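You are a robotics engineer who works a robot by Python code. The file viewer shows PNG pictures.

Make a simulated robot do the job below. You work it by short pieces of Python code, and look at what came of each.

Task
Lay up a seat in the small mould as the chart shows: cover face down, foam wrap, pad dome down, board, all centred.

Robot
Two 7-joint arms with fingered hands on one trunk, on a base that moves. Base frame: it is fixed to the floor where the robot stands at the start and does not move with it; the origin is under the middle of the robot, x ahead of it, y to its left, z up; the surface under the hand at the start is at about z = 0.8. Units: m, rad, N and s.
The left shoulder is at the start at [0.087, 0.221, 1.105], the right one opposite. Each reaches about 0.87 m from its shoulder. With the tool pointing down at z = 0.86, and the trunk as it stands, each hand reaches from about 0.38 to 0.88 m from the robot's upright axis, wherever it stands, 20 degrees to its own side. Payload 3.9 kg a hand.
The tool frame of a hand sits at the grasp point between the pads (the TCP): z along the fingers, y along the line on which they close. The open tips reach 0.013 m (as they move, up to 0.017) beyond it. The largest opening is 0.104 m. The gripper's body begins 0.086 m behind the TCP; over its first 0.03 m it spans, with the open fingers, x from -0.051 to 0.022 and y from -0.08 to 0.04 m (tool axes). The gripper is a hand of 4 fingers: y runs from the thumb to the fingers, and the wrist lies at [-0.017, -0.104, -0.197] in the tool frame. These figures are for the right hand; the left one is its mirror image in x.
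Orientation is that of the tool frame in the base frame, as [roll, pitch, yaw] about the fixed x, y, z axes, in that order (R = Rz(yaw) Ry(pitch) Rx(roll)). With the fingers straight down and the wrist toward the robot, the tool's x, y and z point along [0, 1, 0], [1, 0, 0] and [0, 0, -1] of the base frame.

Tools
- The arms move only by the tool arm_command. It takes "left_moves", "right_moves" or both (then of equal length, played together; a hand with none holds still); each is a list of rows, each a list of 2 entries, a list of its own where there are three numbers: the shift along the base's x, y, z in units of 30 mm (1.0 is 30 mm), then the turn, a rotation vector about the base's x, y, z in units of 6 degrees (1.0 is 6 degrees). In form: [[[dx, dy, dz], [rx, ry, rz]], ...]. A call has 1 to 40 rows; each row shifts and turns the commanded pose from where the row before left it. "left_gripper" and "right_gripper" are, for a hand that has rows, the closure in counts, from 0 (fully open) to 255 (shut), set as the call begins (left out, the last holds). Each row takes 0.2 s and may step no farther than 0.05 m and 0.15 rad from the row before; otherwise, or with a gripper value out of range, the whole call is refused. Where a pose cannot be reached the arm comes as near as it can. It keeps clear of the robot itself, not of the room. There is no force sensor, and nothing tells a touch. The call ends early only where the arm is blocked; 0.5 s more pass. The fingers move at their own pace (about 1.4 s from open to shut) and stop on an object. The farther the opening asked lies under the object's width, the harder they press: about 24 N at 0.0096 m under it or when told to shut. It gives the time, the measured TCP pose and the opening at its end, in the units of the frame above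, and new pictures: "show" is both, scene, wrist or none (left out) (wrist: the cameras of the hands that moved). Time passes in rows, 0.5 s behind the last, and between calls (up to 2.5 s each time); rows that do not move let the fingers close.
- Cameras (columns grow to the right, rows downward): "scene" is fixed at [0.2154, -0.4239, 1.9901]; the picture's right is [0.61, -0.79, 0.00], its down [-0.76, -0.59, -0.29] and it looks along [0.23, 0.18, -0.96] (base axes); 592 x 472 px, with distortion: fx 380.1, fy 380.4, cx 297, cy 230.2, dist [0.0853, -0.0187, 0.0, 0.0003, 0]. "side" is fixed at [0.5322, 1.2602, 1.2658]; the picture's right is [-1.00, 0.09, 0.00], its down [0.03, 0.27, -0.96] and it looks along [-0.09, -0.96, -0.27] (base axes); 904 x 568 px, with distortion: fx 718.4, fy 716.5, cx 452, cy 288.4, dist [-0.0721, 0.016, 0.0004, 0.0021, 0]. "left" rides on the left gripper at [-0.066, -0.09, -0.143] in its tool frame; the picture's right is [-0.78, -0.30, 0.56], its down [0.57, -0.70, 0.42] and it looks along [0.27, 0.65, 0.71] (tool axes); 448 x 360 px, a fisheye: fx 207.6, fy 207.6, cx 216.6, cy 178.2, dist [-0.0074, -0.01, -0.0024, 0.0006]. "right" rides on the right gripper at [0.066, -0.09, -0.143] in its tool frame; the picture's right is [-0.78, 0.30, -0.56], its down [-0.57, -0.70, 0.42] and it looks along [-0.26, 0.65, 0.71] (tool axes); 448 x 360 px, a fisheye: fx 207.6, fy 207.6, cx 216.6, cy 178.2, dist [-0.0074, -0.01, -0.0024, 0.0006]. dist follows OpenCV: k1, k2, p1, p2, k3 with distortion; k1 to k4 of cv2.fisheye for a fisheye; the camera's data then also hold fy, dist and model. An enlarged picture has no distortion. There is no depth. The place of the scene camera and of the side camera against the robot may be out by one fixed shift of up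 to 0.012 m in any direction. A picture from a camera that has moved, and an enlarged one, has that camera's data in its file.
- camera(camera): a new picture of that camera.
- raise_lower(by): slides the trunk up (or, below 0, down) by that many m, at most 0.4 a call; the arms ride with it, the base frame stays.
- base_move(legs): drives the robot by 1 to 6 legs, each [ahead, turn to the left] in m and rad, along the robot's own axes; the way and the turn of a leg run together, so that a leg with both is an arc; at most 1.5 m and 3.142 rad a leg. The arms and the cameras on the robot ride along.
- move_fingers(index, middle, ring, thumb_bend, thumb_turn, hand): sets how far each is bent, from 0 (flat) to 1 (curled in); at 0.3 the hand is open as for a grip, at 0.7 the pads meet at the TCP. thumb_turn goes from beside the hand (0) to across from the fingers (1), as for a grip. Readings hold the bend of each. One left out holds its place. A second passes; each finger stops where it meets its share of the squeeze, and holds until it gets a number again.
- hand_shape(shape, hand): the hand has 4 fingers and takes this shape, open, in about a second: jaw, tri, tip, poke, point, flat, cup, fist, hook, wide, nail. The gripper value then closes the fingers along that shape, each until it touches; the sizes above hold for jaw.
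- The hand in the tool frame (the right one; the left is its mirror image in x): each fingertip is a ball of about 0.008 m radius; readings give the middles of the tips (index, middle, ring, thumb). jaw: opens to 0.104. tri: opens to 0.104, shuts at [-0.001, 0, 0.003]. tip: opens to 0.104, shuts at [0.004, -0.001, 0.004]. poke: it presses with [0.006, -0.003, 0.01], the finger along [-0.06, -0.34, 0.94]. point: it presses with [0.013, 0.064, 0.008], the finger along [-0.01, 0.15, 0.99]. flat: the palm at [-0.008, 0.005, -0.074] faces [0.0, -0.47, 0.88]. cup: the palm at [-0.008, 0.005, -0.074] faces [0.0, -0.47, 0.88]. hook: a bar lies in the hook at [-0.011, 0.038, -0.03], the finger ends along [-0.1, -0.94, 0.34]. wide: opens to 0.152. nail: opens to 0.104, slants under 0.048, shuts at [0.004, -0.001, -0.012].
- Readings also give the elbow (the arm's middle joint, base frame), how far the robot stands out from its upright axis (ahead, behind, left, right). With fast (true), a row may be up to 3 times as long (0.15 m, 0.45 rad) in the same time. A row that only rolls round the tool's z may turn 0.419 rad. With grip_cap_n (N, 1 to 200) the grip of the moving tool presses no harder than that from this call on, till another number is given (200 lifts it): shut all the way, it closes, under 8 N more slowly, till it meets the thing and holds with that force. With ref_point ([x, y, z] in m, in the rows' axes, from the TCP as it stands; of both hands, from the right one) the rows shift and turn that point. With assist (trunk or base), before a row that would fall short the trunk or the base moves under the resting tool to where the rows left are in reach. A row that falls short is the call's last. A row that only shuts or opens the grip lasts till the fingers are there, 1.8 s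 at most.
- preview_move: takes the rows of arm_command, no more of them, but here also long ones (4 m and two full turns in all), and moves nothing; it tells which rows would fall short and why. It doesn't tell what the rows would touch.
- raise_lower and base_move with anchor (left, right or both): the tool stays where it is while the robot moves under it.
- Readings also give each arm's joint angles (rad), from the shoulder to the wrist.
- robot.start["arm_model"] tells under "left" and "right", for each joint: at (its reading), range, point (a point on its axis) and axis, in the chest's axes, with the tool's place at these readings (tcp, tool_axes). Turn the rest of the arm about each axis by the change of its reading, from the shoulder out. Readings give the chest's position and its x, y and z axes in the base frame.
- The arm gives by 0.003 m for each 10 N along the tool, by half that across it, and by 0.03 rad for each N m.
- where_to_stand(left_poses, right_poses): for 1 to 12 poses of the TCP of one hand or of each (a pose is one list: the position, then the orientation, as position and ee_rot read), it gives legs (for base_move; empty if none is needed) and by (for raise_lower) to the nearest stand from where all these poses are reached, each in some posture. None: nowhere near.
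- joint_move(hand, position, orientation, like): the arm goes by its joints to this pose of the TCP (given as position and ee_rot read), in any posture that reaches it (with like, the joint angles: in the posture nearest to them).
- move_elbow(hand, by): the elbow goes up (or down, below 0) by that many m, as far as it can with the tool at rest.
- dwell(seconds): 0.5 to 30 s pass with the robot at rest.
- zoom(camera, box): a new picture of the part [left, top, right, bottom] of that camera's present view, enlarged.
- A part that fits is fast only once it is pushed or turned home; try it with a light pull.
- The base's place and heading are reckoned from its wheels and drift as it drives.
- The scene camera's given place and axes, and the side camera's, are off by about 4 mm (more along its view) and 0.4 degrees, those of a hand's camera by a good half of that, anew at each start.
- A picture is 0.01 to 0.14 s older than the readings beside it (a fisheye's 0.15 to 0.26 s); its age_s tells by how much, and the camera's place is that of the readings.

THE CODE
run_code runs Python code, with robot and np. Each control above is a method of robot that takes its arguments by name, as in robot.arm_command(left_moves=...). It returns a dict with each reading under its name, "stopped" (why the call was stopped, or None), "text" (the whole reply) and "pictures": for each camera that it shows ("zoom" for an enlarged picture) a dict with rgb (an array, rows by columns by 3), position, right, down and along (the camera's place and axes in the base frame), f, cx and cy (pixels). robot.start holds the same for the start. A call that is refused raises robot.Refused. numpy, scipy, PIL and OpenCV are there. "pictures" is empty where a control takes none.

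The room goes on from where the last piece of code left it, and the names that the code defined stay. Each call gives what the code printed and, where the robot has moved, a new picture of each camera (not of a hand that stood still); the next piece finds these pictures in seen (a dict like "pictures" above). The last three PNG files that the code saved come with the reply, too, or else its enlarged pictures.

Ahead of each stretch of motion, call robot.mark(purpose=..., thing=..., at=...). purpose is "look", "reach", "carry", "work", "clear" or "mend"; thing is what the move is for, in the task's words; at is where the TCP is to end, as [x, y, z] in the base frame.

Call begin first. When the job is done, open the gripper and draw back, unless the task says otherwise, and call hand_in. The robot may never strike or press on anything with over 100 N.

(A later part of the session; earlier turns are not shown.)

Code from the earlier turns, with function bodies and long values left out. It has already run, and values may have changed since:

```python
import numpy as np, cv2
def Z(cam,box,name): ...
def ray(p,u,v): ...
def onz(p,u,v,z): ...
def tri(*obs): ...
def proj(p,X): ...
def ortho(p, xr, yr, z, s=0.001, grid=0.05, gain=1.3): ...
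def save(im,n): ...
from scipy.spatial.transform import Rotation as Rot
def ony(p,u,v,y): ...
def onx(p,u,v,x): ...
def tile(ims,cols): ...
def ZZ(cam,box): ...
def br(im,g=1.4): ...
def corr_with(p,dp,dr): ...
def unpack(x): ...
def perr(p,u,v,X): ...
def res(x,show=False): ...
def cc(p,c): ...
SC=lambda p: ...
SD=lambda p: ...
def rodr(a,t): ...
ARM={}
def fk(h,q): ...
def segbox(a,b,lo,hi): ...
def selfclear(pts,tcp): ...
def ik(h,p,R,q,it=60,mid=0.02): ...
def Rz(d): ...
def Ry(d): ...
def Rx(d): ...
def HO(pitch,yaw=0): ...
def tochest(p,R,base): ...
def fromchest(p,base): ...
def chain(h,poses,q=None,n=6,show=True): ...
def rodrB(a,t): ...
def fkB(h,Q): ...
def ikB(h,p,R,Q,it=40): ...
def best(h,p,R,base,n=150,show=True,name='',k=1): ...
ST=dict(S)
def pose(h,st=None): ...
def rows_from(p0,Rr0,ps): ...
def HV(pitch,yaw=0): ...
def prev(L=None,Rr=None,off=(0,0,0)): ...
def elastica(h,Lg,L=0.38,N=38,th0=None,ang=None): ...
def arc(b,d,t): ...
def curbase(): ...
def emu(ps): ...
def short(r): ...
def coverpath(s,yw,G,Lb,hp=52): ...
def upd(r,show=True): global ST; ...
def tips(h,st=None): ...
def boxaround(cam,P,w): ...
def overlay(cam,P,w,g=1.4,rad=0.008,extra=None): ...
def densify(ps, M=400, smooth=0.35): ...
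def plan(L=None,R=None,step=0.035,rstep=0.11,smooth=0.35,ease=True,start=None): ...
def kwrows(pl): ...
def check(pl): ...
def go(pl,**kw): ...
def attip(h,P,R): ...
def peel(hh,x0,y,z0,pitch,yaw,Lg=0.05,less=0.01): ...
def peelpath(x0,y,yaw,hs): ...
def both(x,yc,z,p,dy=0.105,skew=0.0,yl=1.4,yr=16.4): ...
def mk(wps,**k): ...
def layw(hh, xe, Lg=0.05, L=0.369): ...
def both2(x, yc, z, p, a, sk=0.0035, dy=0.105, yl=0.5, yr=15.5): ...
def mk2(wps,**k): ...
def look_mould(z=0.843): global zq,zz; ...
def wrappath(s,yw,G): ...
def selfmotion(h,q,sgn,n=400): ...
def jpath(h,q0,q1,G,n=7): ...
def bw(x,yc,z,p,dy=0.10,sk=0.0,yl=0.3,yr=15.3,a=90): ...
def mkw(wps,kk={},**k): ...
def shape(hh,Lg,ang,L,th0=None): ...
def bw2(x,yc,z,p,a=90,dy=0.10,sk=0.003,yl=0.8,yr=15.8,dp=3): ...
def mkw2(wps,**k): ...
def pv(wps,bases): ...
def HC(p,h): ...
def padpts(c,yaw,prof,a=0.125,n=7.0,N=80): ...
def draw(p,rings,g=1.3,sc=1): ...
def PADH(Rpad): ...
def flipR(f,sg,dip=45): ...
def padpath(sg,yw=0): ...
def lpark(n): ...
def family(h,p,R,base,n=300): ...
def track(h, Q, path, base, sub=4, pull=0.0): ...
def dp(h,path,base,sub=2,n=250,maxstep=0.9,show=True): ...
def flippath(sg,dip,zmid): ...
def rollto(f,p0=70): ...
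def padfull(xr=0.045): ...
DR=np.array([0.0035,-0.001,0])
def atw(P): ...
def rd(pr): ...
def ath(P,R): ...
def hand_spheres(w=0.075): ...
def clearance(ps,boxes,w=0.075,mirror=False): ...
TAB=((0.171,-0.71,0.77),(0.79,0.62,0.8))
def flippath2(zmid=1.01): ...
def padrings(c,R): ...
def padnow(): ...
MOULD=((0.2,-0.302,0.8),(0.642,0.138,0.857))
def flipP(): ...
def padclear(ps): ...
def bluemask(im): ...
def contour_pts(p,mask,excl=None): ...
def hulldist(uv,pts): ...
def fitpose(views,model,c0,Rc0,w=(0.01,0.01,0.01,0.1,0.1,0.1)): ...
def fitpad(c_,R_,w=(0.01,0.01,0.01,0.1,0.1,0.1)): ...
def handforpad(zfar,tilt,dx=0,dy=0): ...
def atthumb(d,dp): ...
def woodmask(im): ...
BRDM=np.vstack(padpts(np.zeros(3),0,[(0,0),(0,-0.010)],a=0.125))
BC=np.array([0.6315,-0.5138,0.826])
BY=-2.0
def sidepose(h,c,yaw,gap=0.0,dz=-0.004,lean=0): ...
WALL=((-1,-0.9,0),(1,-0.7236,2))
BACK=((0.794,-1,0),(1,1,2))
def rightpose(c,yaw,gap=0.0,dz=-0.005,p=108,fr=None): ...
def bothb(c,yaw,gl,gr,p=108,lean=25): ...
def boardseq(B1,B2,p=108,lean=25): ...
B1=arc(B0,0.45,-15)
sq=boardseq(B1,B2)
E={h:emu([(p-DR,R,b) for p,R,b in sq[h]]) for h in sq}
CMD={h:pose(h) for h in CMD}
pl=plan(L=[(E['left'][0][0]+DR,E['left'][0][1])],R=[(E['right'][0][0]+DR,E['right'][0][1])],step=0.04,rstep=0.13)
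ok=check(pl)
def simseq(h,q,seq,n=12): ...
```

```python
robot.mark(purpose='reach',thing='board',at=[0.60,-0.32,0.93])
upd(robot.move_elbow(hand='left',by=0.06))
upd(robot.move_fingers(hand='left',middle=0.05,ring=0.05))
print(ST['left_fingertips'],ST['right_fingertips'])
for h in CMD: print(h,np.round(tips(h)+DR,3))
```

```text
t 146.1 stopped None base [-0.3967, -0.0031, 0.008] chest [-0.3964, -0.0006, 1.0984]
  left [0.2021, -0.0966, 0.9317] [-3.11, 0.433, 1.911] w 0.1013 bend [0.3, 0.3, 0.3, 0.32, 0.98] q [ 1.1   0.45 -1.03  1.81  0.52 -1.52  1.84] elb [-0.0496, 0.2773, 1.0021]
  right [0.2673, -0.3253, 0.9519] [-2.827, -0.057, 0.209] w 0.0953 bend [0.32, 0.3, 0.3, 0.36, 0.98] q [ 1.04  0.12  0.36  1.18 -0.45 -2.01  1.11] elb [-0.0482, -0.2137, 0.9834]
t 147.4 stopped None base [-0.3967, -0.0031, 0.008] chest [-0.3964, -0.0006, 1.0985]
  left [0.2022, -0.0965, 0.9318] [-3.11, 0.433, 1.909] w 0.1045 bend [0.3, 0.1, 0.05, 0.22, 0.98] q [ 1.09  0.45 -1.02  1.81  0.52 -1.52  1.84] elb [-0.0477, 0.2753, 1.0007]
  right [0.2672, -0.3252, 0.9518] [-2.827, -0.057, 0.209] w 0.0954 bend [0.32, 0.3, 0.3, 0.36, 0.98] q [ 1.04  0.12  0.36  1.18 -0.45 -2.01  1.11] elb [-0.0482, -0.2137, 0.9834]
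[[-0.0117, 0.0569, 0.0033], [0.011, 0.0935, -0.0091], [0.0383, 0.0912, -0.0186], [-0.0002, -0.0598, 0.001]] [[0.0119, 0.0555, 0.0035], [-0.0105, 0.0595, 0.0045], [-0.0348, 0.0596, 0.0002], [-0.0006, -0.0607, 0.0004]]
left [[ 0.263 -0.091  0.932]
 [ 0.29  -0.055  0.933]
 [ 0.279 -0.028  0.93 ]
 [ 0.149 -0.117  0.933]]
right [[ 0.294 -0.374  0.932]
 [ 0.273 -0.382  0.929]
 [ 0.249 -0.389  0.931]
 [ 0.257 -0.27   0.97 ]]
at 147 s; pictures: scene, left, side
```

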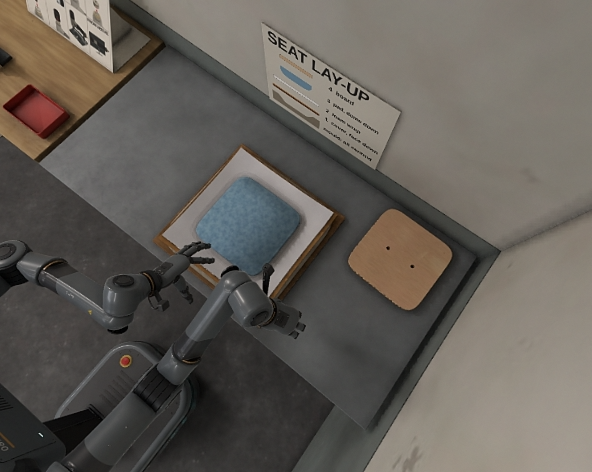

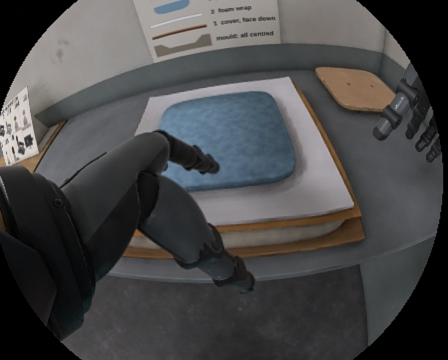

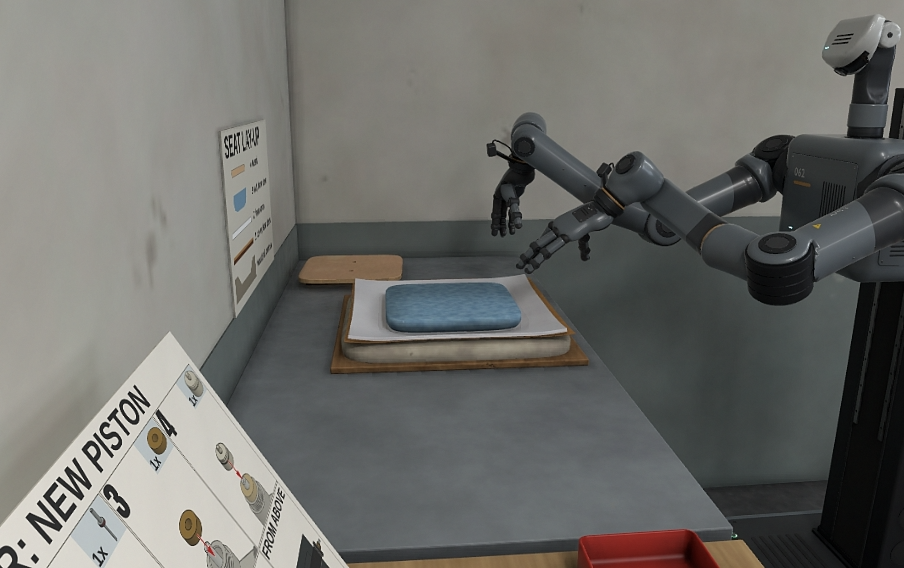

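```python
robot.mark(purpose='reach',thing='board',at=[0.60,-0.52,0.95])
r=robot.base_move(legs=[[0.45,float(np.radians(-15))]]); upd(r); print(r['text'][:300])
CMD={h:pose(h) for h in CMD}
for h in CMD: print(h,np.round(tips(h)+DR,3))
```

```text
t 150.7 stopped None base [0.0549, -0.0526, -0.244] chest [0.0528, -0.056, 1.0987]
  left [0.608, -0.299, 0.9314] [-3.11, 0.432, 1.655] w 0.1045 bend [0.3, 0.05, 0.05, 0.32, 0.98] q [ 1.09  0.45 -1.02  1.81  0.52 -1.52  1.84] elb [0.4613, 0.122, 1.0002]
  right [0.6138, -0.5376, 0.9531] [-2.829, -0.061, -0.044] w 0.0954 bend [0.31, 0.3, 0.3, 0.36, 0.98] q [ 1.04  0.12  0.36  1.18 -0.46 -2.01  1.11] elb [0.337, -0.3494, 0.9767]
time_s: 150.7
left_position: [0.608, -0.299, 0.9314]
left_ee_rot: [-3.11, 0.432, 1.655]
left_grip_width: 0.1045
left_shape: fingers
left_bend: [0.3, 0.05, 0.05, 0.32, 0.98]
left_fingertips: [[-0.0117, 0.0569, 0.0033], [0.0105, 0.099, -0.0128], [0.0383, 0.0916, -0.0184], [-0.0002, -0.0598, 0.001]]
le
left [[ 0.669 -0.308  0.932]
 [ 0.709 -0.278  0.936]
 [ 0.7   -0.251  0.929]
 [ 0.552 -0.305  0.932]]
right [[ 0.628 -0.592  0.933]
 [ 0.606 -0.593  0.93 ]
 [ 0.581 -0.594  0.932]
 [ 0.618 -0.481  0.971]]
at 151 s; pictures: scene, right, left, side
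```

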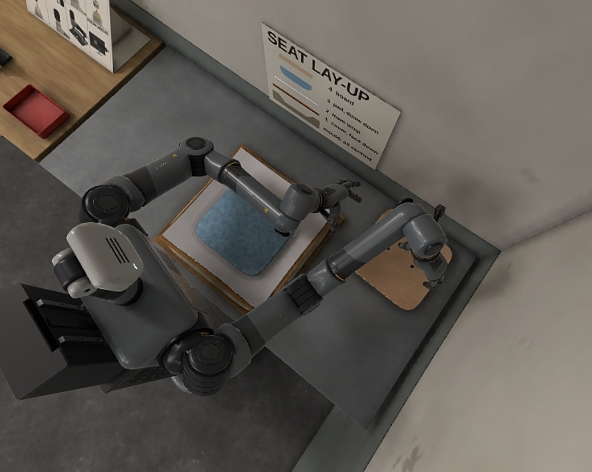

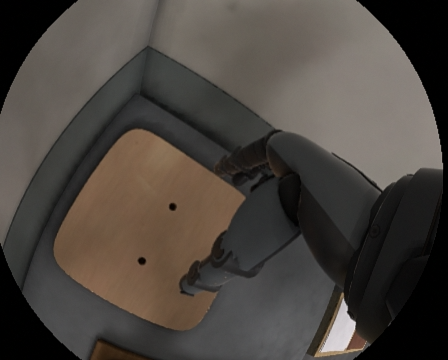

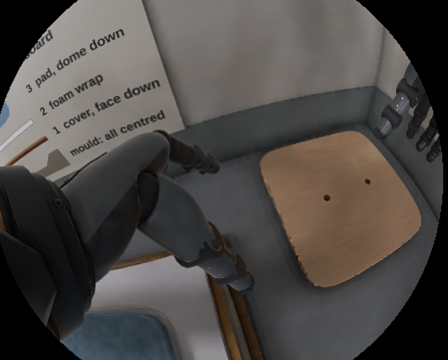

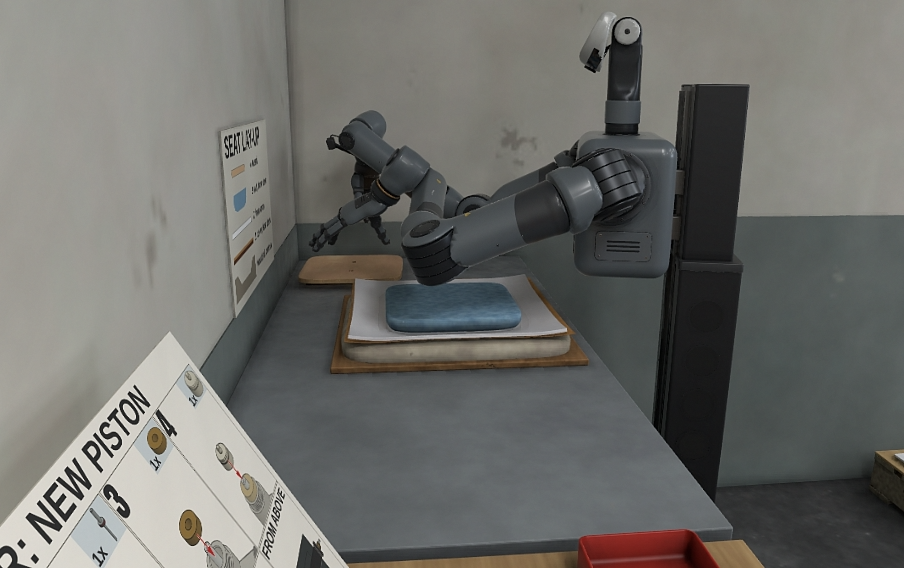

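```python
print(BRDM.shape,BRDM.min(0),BRDM.max(0))
zl=ZZ('left',[245,110,435,300]); zr=ZZ('right',[40,115,260,335])
save(br(zl['rgb'],1.3),'a.png'); save(br(zr['rgb'],1.3),'b.png'); print(zl['rgb'].shape,zr['rgb'].shape)
```

```text
(160, 3) [-0.125 -0.125 -0.01 ] [0.125 0.125 0.   ]
(448, 448, 3) (448, 448, 3)
at 153 s; pictures: a.png, b.png
```

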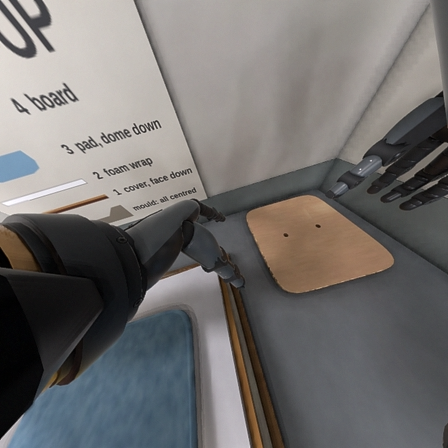

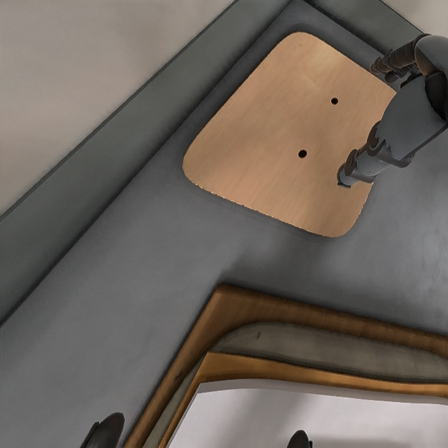

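```python
from scipy import ndimage as ndi
def holes(p,guess,rad=7):
    g=p['rgb'].astype(float).sum(2); out=[]
    for u,v in guess:
        u=int(round(u));v=int(round(v)); w=g[v-rad:v+rad+1,u-rad:u+rad+1]; bg=np.median(w); d=np.clip(bg*0.8-w,0,None)
        yy,xx=np.mgrid[-rad:rad+1,-rad:rad+1]; out.append((u+(d*xx).sum()/d.sum(),v+(d*yy).sum()/d.sum()))
    return out
pl_=robot.camera(camera='left')['pictures']['left']; pr_=robot.camera(camera='right')['pictures']['right']
hl=holes(pl_,[(327,198),(367,182)]); hr=holes(pr_,[(142,261),(172,207)])
print(hl,hr)
for i in range(2):
    a=onz(HC(pl_,'left'),*hl[i],0.826); b=onz(HC(pr_,'right'),*hr[i],0.826); t=tri((HC(pl_,'left'),*hl[i]),(HC(pr_,'right'),*hr[i]))
    print(np.round(a,4),np.round(b,4),np.round(t[0],4),np.round(t[1],4))
def drawmodel(p,X,k=3,g=1.3):
    im=cv2.resize(br(p['rgb'],g),None,fx=k,fy=k,interpolation=cv2.INTER_CUBIC)
    for u,v in proj(p,X): cv2.circle(im,(int(((u+.5)*k-.5)*16),int(((v+.5)*k-.5)*16)),20,(0,255,0),-1,cv2.LINE_AA,4)
    return im
X=BRDM@Rz(BY).T+BC
save(drawmodel(HC(pl_,'left'),np.r_[X,tips('left')+DR,tips('right')+DR]),'a.png'); save(drawmodel(HC(pr_,'right'),np.r_[X,tips('right')+DR]),'b.png')
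z,im=overlay('scene',tips('left')+DR,70); z2,im2=overlay('side',tips('left')+DR,110); save(tile([im,im2],2),'c.png')
```

```text
[(np.float64(326.5719844357977), np.float64(197.72253816222687)), (np.float64(367.32380209687204), np.float64(181.09496577419634))] [(np.float64(141.61287013419098), np.float64(261.17683264944)), (np.float64(172.43001298241472), np.float64(206.90658562492624))]
[ 0.6449 -0.4611  0.826 ] [ 0.6426 -0.4602  0.826 ] [ 0.6433 -0.4601  0.8284] [0.0006 0.0006]
[ 0.6428 -0.5516  0.826 ] [ 0.6401 -0.5498  0.826 ] [ 0.6409 -0.5489  0.8294] [0.0005 0.0005]
at 157 s; pictures: a.png, b.png, c.png
```

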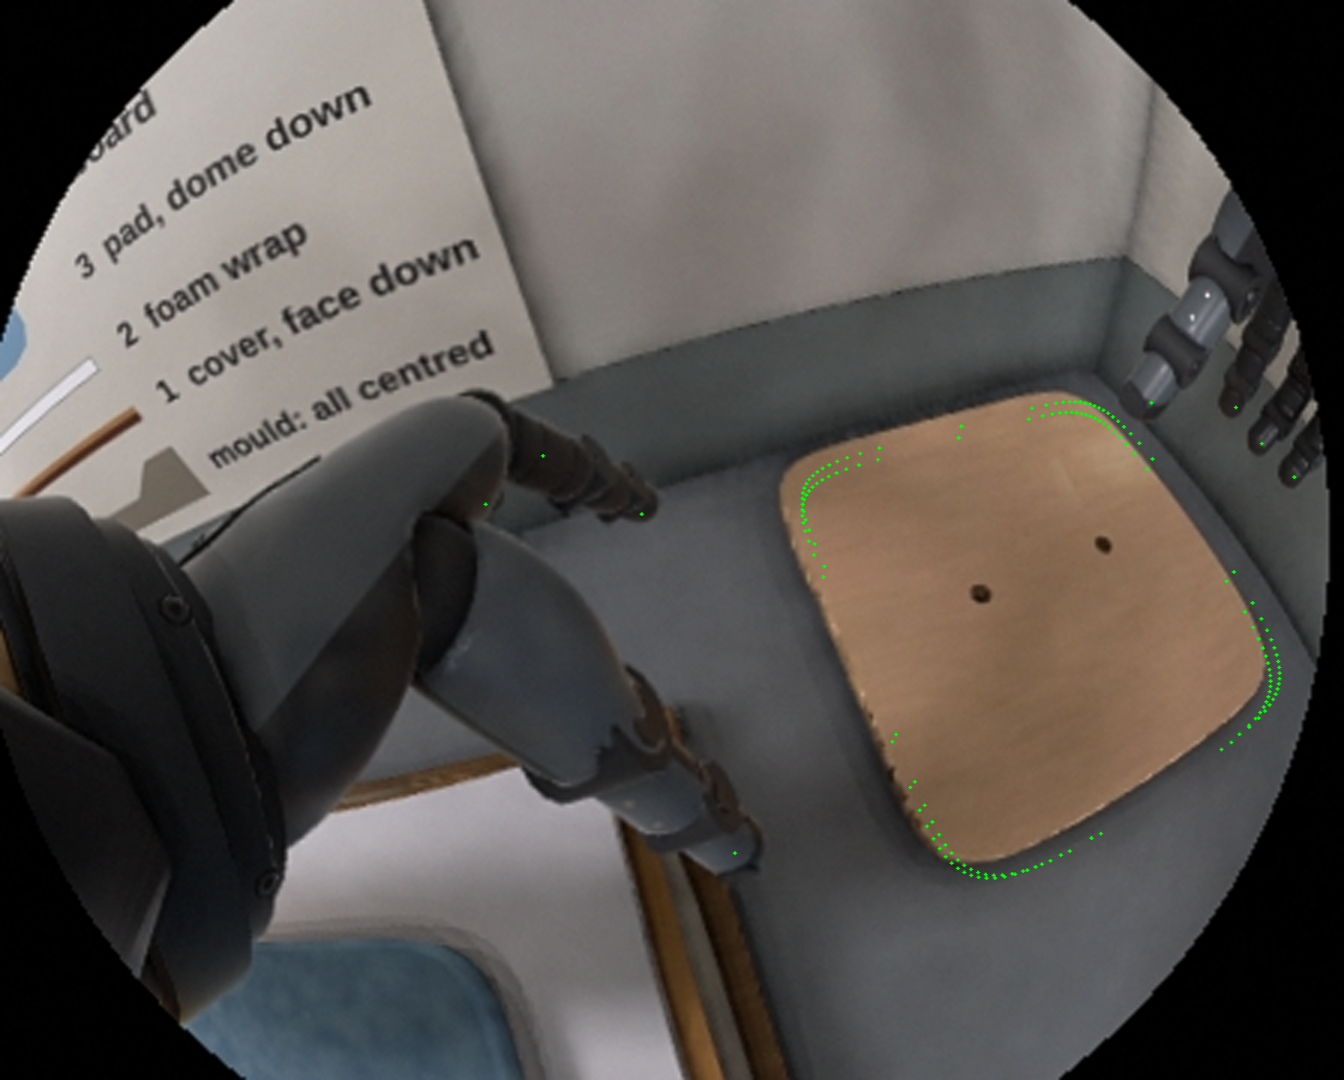

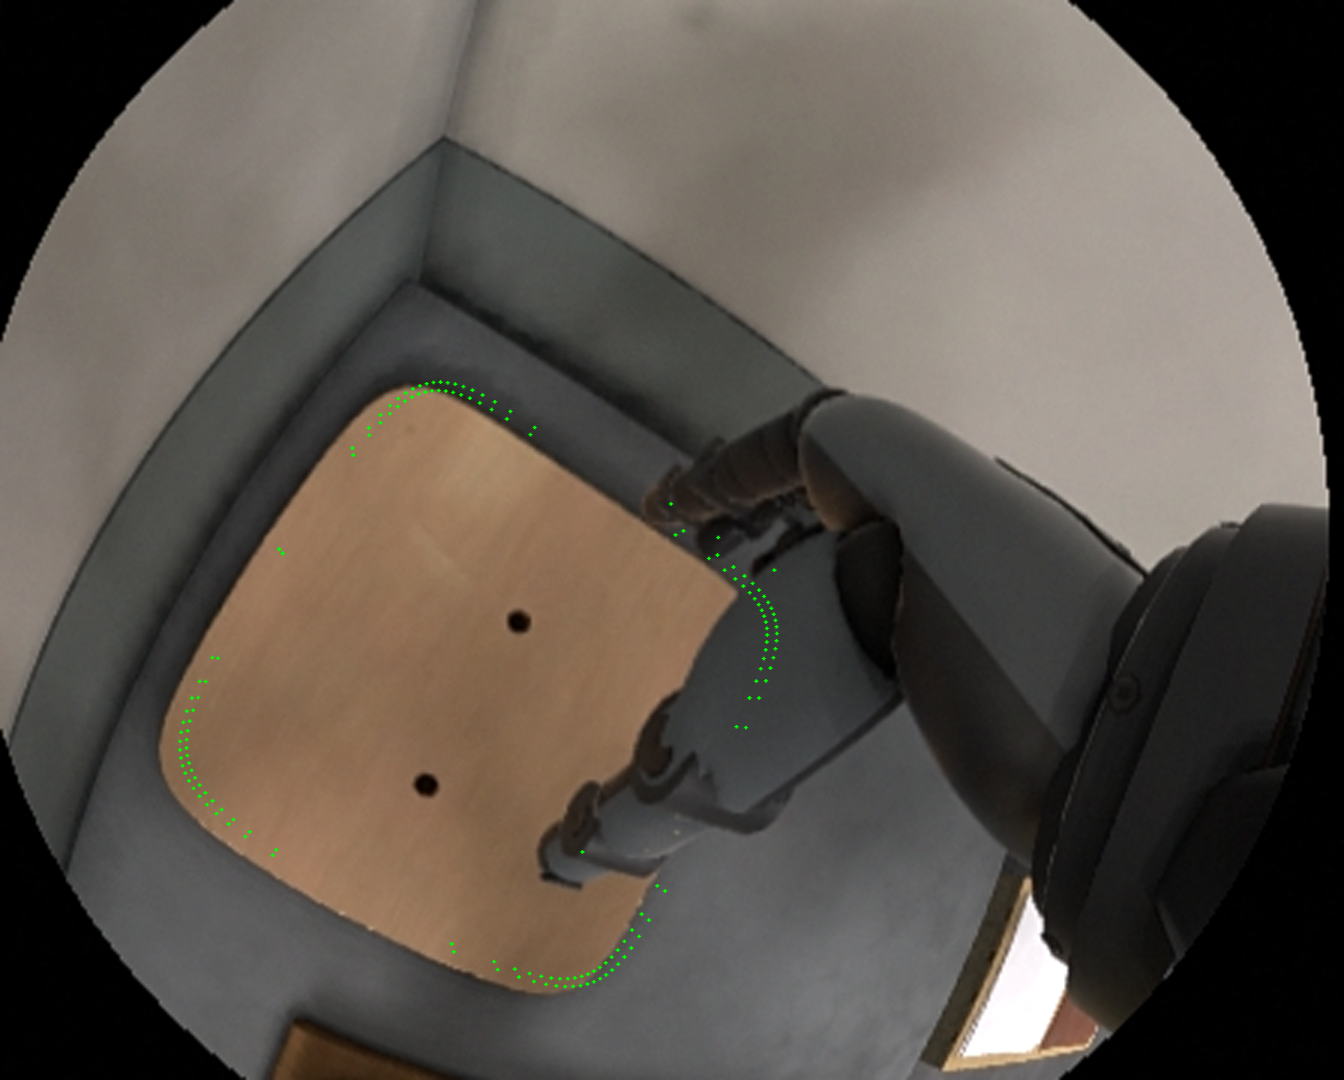

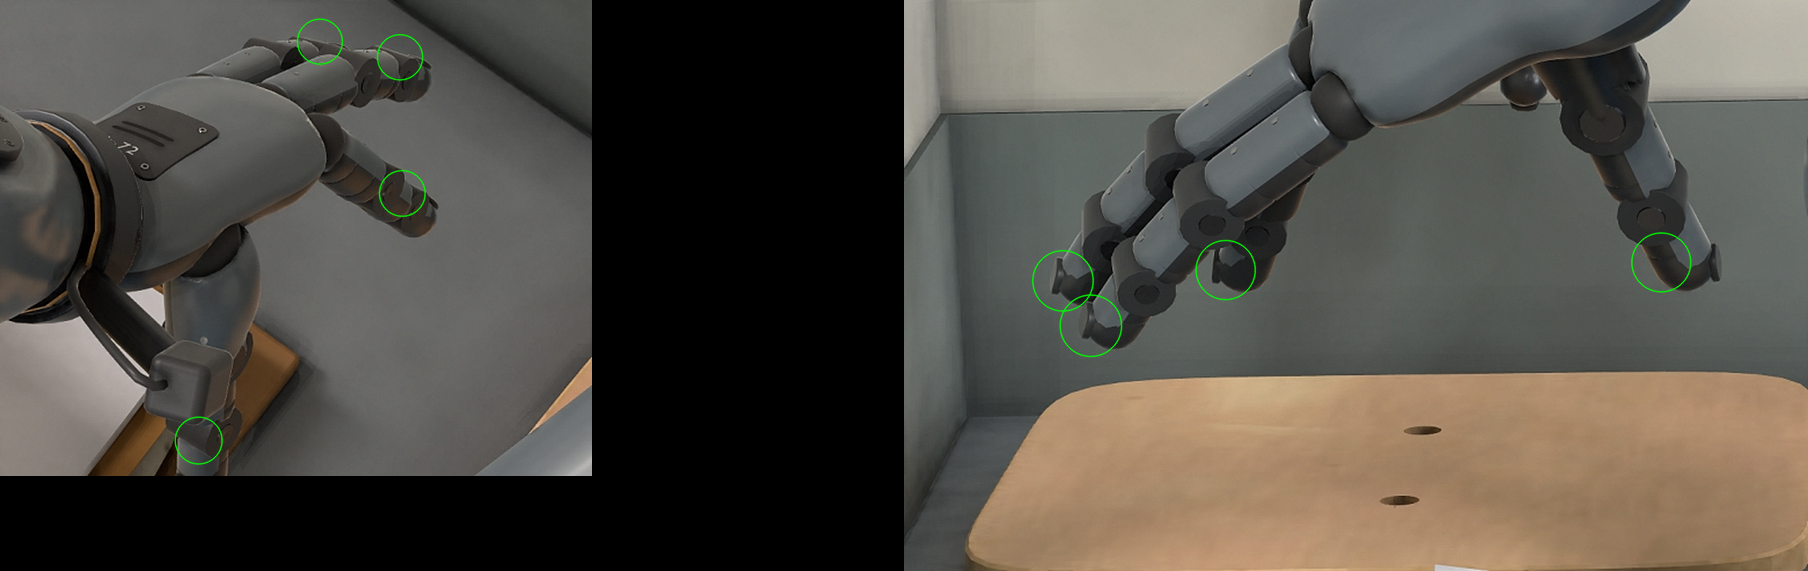

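```python
DR=DR+np.array([-0.008,-0.008,0]); print(DR)
top=BRDM[BRDM[:,2]==0]; print(np.round(top[(top[:,1]>0.11)],4))
w1=bothb(BC+[0,0,0.045],BY,0.012,0.014); w2=bothb(BC,BY,0.012,0.014)
pl=plan(L=[w1['left'],w2['left']],R=[w1['right'],w2['right']],step=0.022)
ok=check(pl)
for h in pl: print(h,np.round([p+DR for p,R in pl[h]],3).tolist())
print(clearance(pl['right'],[TAB,MOULD,WALL,BACK],w=0.104)); print(clearance(pl['left'],[TAB,MOULD,WALL,BACK],w=0.104,mirror=True))
```

```text
[-0.0045 -0.009   0.    ]
[[ 0.1153  0.1108  0.    ]
 [ 0.1129  0.1135  0.    ]
 [ 0.1101  0.1159  0.    ]
 [ 0.1069  0.1179  0.    ]
 [ 0.1032  0.1197  0.    ]
 [ 0.099   0.1212  0.    ]
 [ 0.094   0.1224  0.    ]
 [ 0.0881  0.1234  0.    ]
 [ 0.0808  0.1241  0.    ]
 [ 0.0711  0.1247  0.    ]
 [ 0.0558  0.1249  0.    ]
 [-0.0408  0.125   0.    ]
 [-0.0646  0.1248  0.    ]
 [-0.0763  0.1244  0.    ]
 [-0.0847  0.1238  0.    ]
 [-0.0912  0.1229  0.    ]
 [-0.0966  0.1218  0.    ]
 [-0.1012  0.1205  0.    ]
 [-0.1051  0.1189  0.    ]
 [-0.1085  0.117   0.    ]
 [-0.1115  0.1148  0.    ]
 [-0.1142  0.1122  0.    ]]
8 rows: every row is in reach
left [[0.607, -0.314, 0.924], [0.614, -0.325, 0.911], [0.621, -0.337, 0.897], [0.628, -0.348, 0.883], [0.634, -0.358, 0.867], [0.637, -0.363, 0.849], [0.637, -0.363, 0.83], [0.637, -0.363, 0.82]]
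right [[0.612, -0.553, 0.946], [0.619, -0.565, 0.932], [0.625, -0.577, 0.919], [0.631, -0.59, 0.905], [0.636, -0.6, 0.889], [0.639, -0.605, 0.871], [0.639, -0.605, 0.852], [0.639, -0.605, 0.842]]
[0.095 0.082 0.07  0.058 0.047 0.037 0.018 0.008]
[ 0.043  0.035  0.032  0.036  0.038  0.02   0.    -0.009]
at 160 s; pictures: scene, side
```

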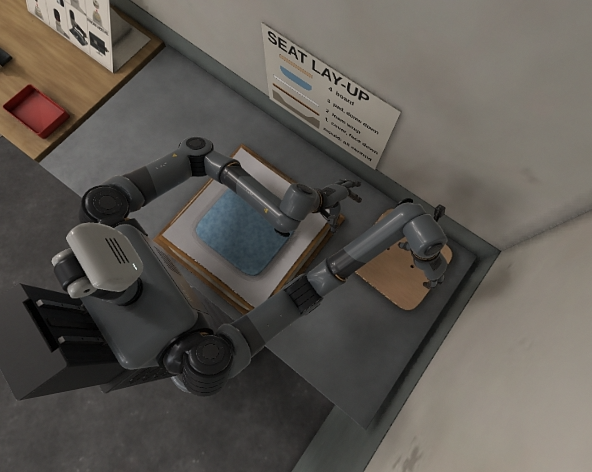

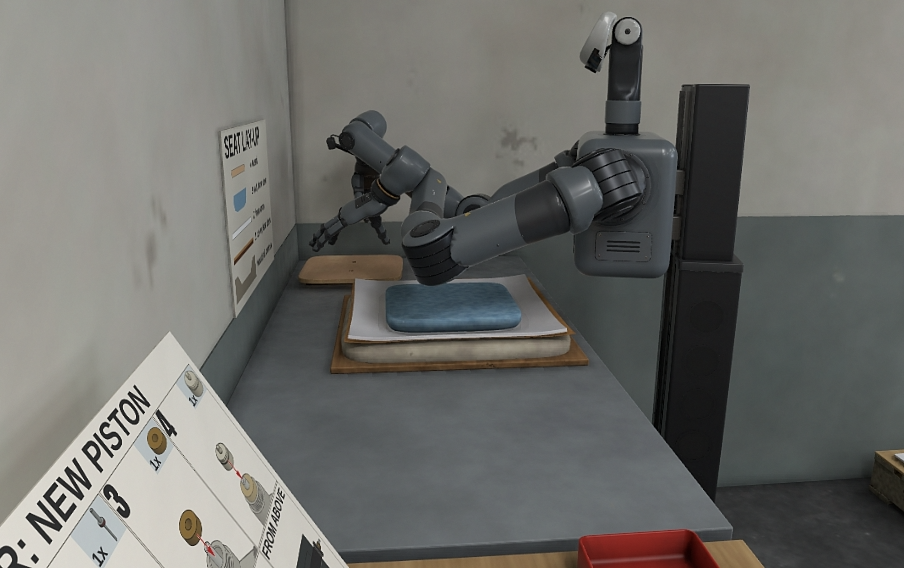

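```python
robot.mark(purpose='reach',thing='board',at=[0.639,-0.605,0.842])
r=go(pl)
for h in CMD: print(h,np.round(tips(h)+DR,4))
z,im=overlay('side',np.r_[tips('left')+DR,tips('right')+DR],130)
for u,v in proj(z,BRDM@Rz(BY).T+BC): cv2.circle(im,(int(u*16),int(v*16)),16,(255,0,0),-1,cv2.LINE_AA,4)
save(im,'a.png')
```

```text
t 162.0 stopped None base [0.0548, -0.0526, -0.244] chest [0.0533, -0.0552, 1.0994]
  left [0.641, -0.3533, 0.8182] [-3.11, 0.432, 1.655] w 0.1042 bend [0.3, 0.05, 0.05, 0.32, 0.98] q [ 1.07  0.26 -1.18  1.4   0.4  -1.23  1.87] elb [0.445, 0.0749, 0.9761]
  right [0.6434, -0.5958, 0.8406] [-2.826, -0.055, -0.052] w 0.0954 bend [0.31, 0.3, 0.3, 0.36, 0.98] q [ 1.02  0.21  0.38  0.82 -0.37 -1.67  1.19] elb [0.3294, -0.378, 0.9831]
  left err mm [-0.3  0.6 -1.9] deg [0.2 0.1 0.2]
  right err mm [-0.2  0.7 -1.6] deg [0.1 0.2 0.1]
left [[ 0.6941 -0.3702  0.8185]
 [ 0.7344 -0.3404  0.8226]
 [ 0.7248 -0.3134  0.8162]
 [ 0.5769 -0.3671  0.8191]]
right [[ 0.6489 -0.6587  0.8205]
 [ 0.6268 -0.6594  0.8173]
 [ 0.6023 -0.6596  0.82  ]
 [ 0.6403 -0.547   0.859 ]]
at 162 s; pictures: scene, right, left, side, a.png
```

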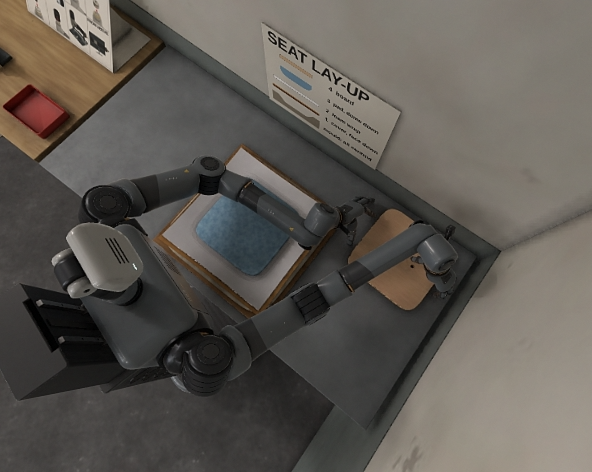

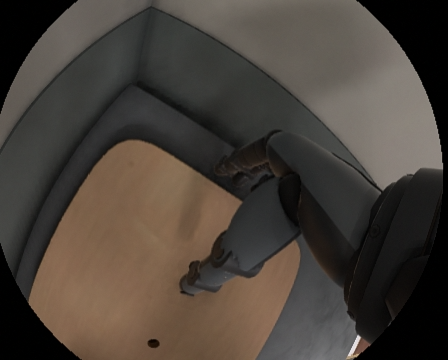

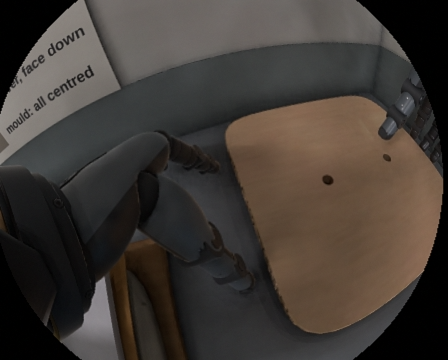

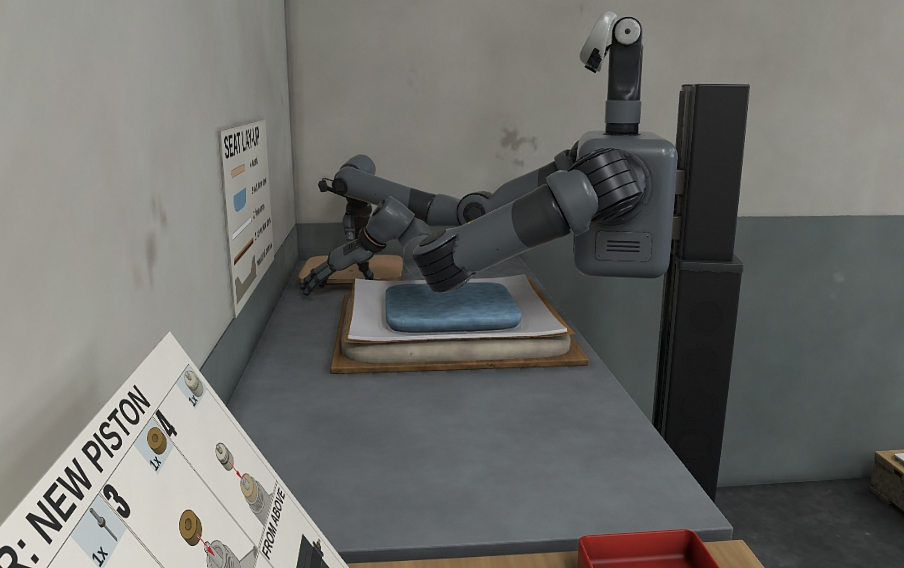

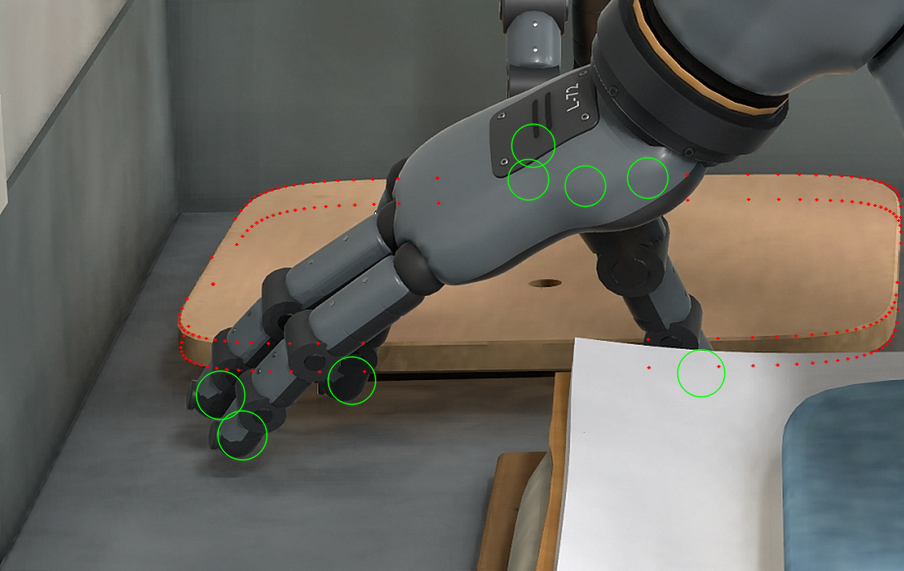

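```python
pl_=HC(seen['left'],'left'); pr_=HC(seen['right'],'right')
hl=holes(pl_,[(328,180),(387,157)]); hr=holes(pr_,[(153,343)])
for u,v in hl: print(np.round(onz(pl_,u,v,0.826),4))
print(np.round(onz(pr_,*hr[0],0.826),4), tri((pl_,*hl[0]),(pr_,*hr[0])))
X=BRDM@Rz(BY).T+BC
save(drawmodel(pl_,np.r_[X,tips('left')+DR,tips('right')+DR],g=1.8),'a.png'); save(drawmodel(pr_,np.r_[X,tips('right')+DR],g=2),'b.png')
```

```text
[ 0.6367 -0.4689  0.826 ]
[ 0.6341 -0.5594  0.826 ]
[ 0.6339 -0.4702  0.826 ] (array([ 0.6352, -0.4695,  0.8264]), [np.float64(0.001473405034199903), np.float64(0.0014734050341999344)])
at 162 s; pictures: a.png, b.png
```

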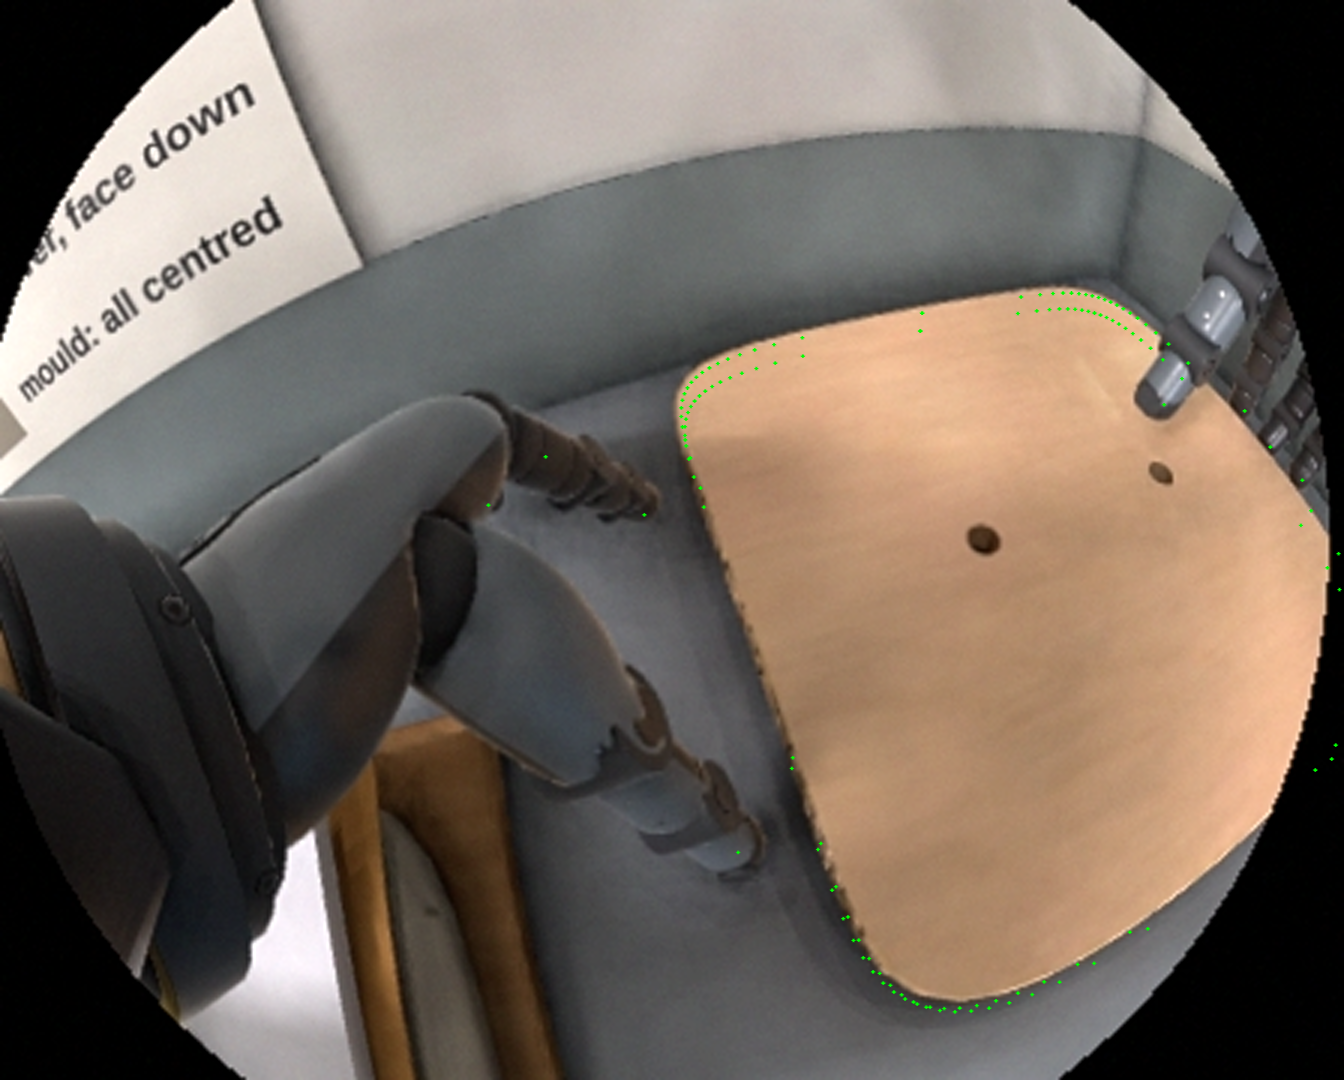

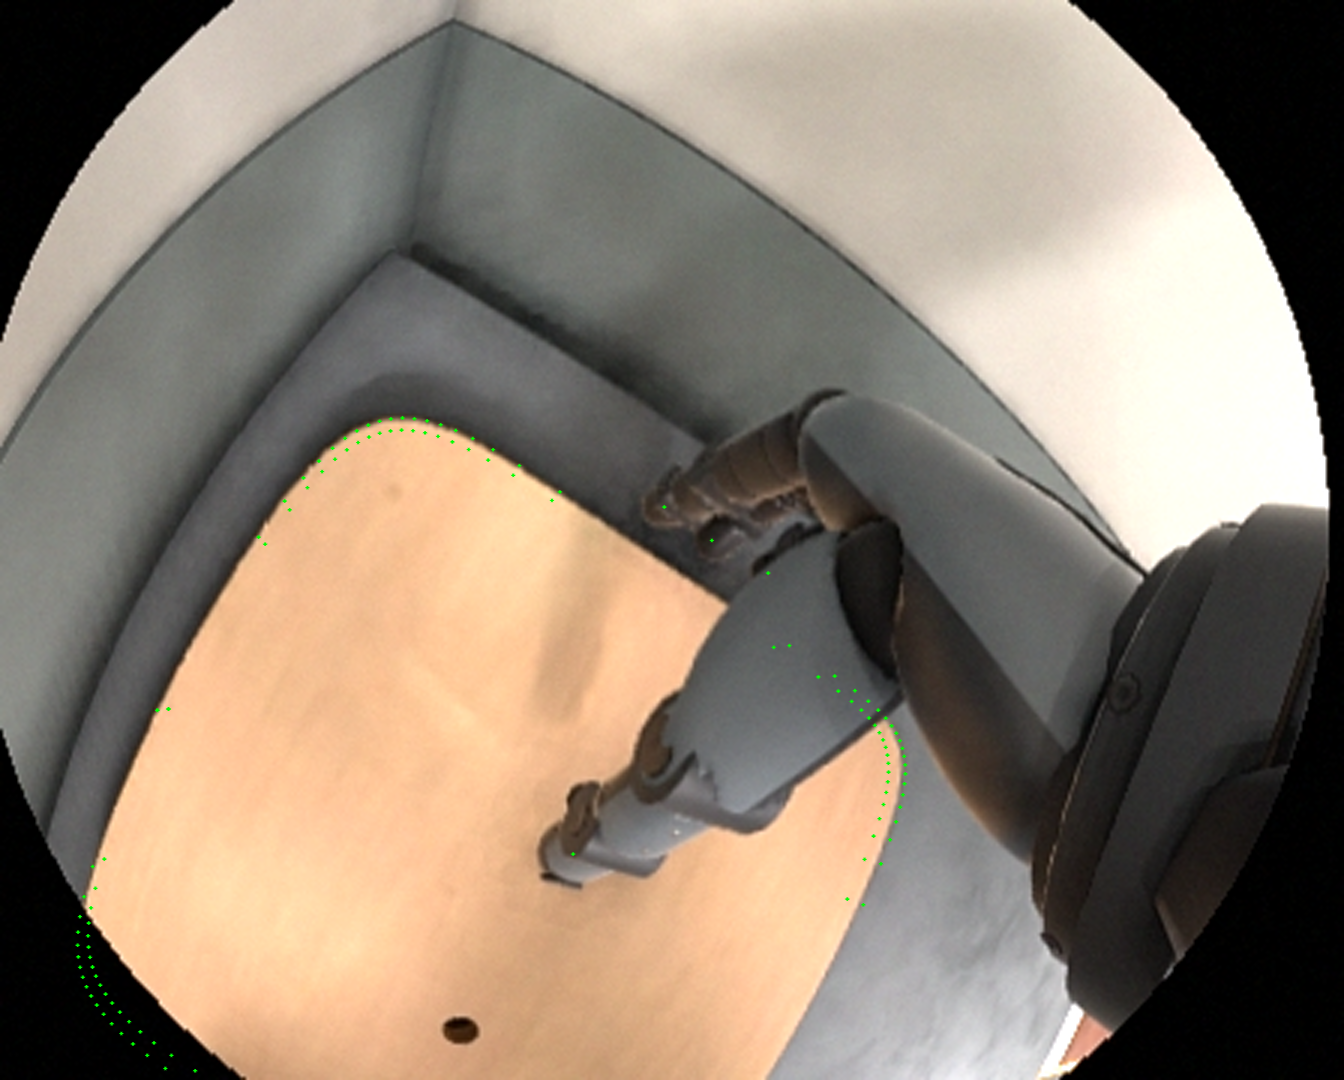

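```python
G={'left':sidepose('left',BC,BY,-0.002,dz=-0.005,lean=25),'right':rightpose(BC,BY,0.003,dz=-0.006)}
pl=plan(L=[G['left']],R=[G['right']],step=0.007,ease=False)
robot.mark(purpose='reach',thing='board',at=[float(v) for v in G['right'][0]])
r=go(pl,grip_cap_n=200)
for h in CMD: print(h,np.round(tips(h)+DR,4))
upd(robot.move_fingers(hand='right',index=0.46,middle=0.46,ring=0.46))
for h in CMD: print(h,np.round(tips(h)+DR,4), np.round((pose(h)[0]-CMD[h][0])*1000,1), ST[h+'_fingertips'])
```

```text
t 163.6 stopped None base [0.0548, -0.0526, -0.244] chest [0.0533, -0.0551, 1.0993]
  left [0.6412, -0.3684, 0.8196] [-3.11, 0.432, 1.653] w 0.1046 bend [0.3, 0.05, 0.05, 0.32, 0.98] q [ 1.09  0.21 -1.18  1.34  0.41 -1.22  1.87] elb [0.4388, 0.0615, 0.9777]
  right [0.6448, -0.5854, 0.8396] [-2.829, -0.054, -0.053] w 0.0954 bend [0.31, 0.3, 0.3, 0.36, 0.98] q [ 1.    0.18  0.38  0.86 -0.38 -1.68  1.2 ] elb [0.3277, -0.371, 0.9773]
  left err mm [ 0.4 -0.5 -0.5] deg [0.2 0.1 0. ]
  right err mm [ 0.8  0.1 -1.6] deg [-0.1  0.2  0. ]
left [[ 0.6943 -0.3855  0.8199]
 [ 0.7346 -0.3557  0.824 ]
 [ 0.7251 -0.3287  0.8176]
 [ 0.5771 -0.3821  0.8205]]
right [[ 0.6504 -0.6498  0.8192]
 [ 0.6281 -0.6491  0.8165]
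 [ 0.6036 -0.6492  0.8192]
 [ 0.6418 -0.5365  0.8578]]
t 165.0 stopped None base [0.0548, -0.0526, -0.246] chest [0.0533, -0.0555, 1.0993]
  left [0.6428, -0.3629, 0.818] [-3.109, 0.428, 1.662] w 0.1051 bend [0.3, 0.05, 0.05, 0.32, 1.0] q [ 1.09  0.22 -1.18  1.34  0.41 -1.22  1.87] elb [0.439, 0.0603, 0.9801]
  right [0.6419, -0.5889, 0.8408] [-2.838, -0.053, -0.048] w 0.1021 bend [0.32, 0.43, 0.43, 0.36, 0.98] q [ 1.    0.19  0.38  0.86 -0.38 -1.68  1.19] elb [0.3325, -0.3737, 0.9762]
left [[ 0.6983 -0.379   0.8185]
 [ 0.736  -0.3494  0.8223]
 [ 0.7263 -0.3224  0.8161]
 [ 0.5778 -0.3737  0.8169]] [ 2.   5.  -2.1] [[-0.0116, 0.0592, 0.0028], [0.0105, 0.099, -0.0128], [0.0383, 0.0916, -0.0184], [0.0038, -0.0604, 0.0014]]
right [[ 0.6478 -0.6508  0.8217]
 [ 0.6258 -0.6374  0.8239]
 [ 0.6036 -0.6359  0.825 ]
 [ 0.6386 -0.5398  0.8585]] [-2.1 -3.4 -0.4] [[0.0119, 0.0558, 0.0032], [-0.0106, 0.0431, 0.0036], [-0.0327, 0.042, 0.0016], [-0.0006, -0.0607, 0.0004]]
at 165 s; pictures: scene, right, left, side
```

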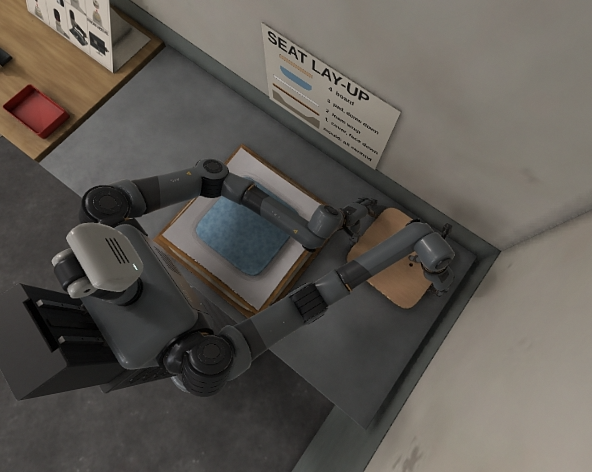

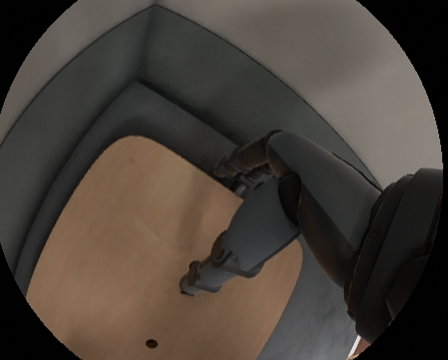

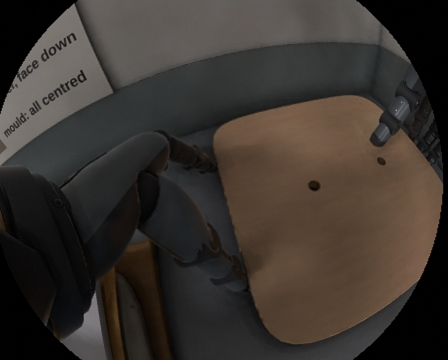

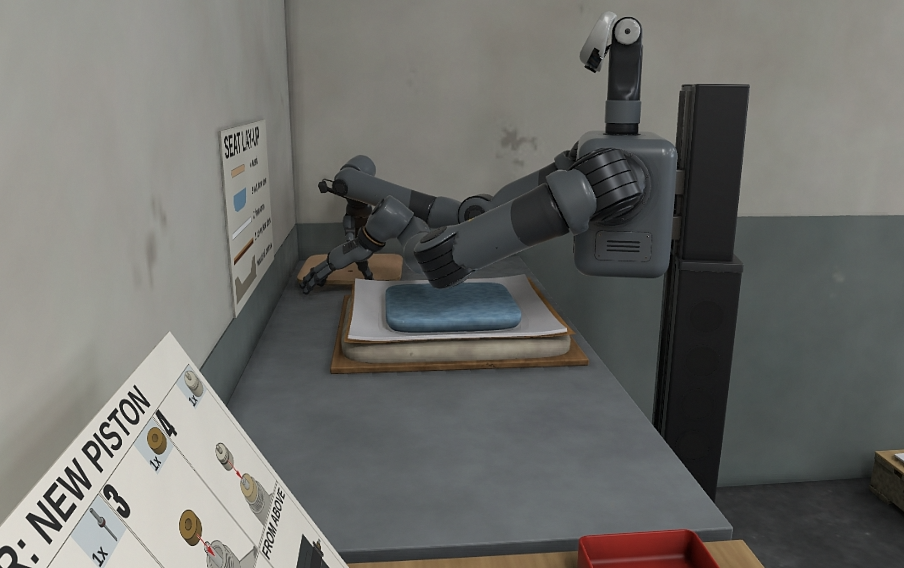

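```python
r=robot.camera(camera='right'); print(r['text'][:900])
pr_=HC(r['pictures']['right'],'right'); r=robot.camera(camera='left'); pl_=HC(r['pictures']['left'],'left')
z,im=overlay('side',np.r_[tips('left')+DR,tips('right')+DR],130); save(br(z['rgb'],1.5),'a.png')
zs=SC(ZZ('scene',[335,190,475,320])); save(br(zs['rgb'],1.5),'b.png')
X=BRDM@Rz(BY).T+BC+[0.002,0.008,0]
save(drawmodel(pr_,np.r_[X,tips('right')+DR],g=2.2,k=5)[500:1300,700:1700],'c.png')
hl=holes(pl_,[(314,185),(381,161)]); hr=holes(pr_,[(151,343)])
for u,v in hl: print(np.round(onz(pl_,u,v,0.826),4))
print(np.round(onz(pr_,*hr[0],0.826),4), tri((pl_,*hl[0]),(pr_,*hr[0])))
```

```text
taken
[ 0.6381 -0.4636  0.826 ]
[ 0.6361 -0.5575  0.826 ]
[ 0.6357 -0.4618  0.826 ] (array([ 0.6367, -0.4627,  0.8281]), [np.float64(0.00034050969478624646), np.float64(0.00034050969478628326)])
at 165 s; pictures: a.png, b.png, c.png
```

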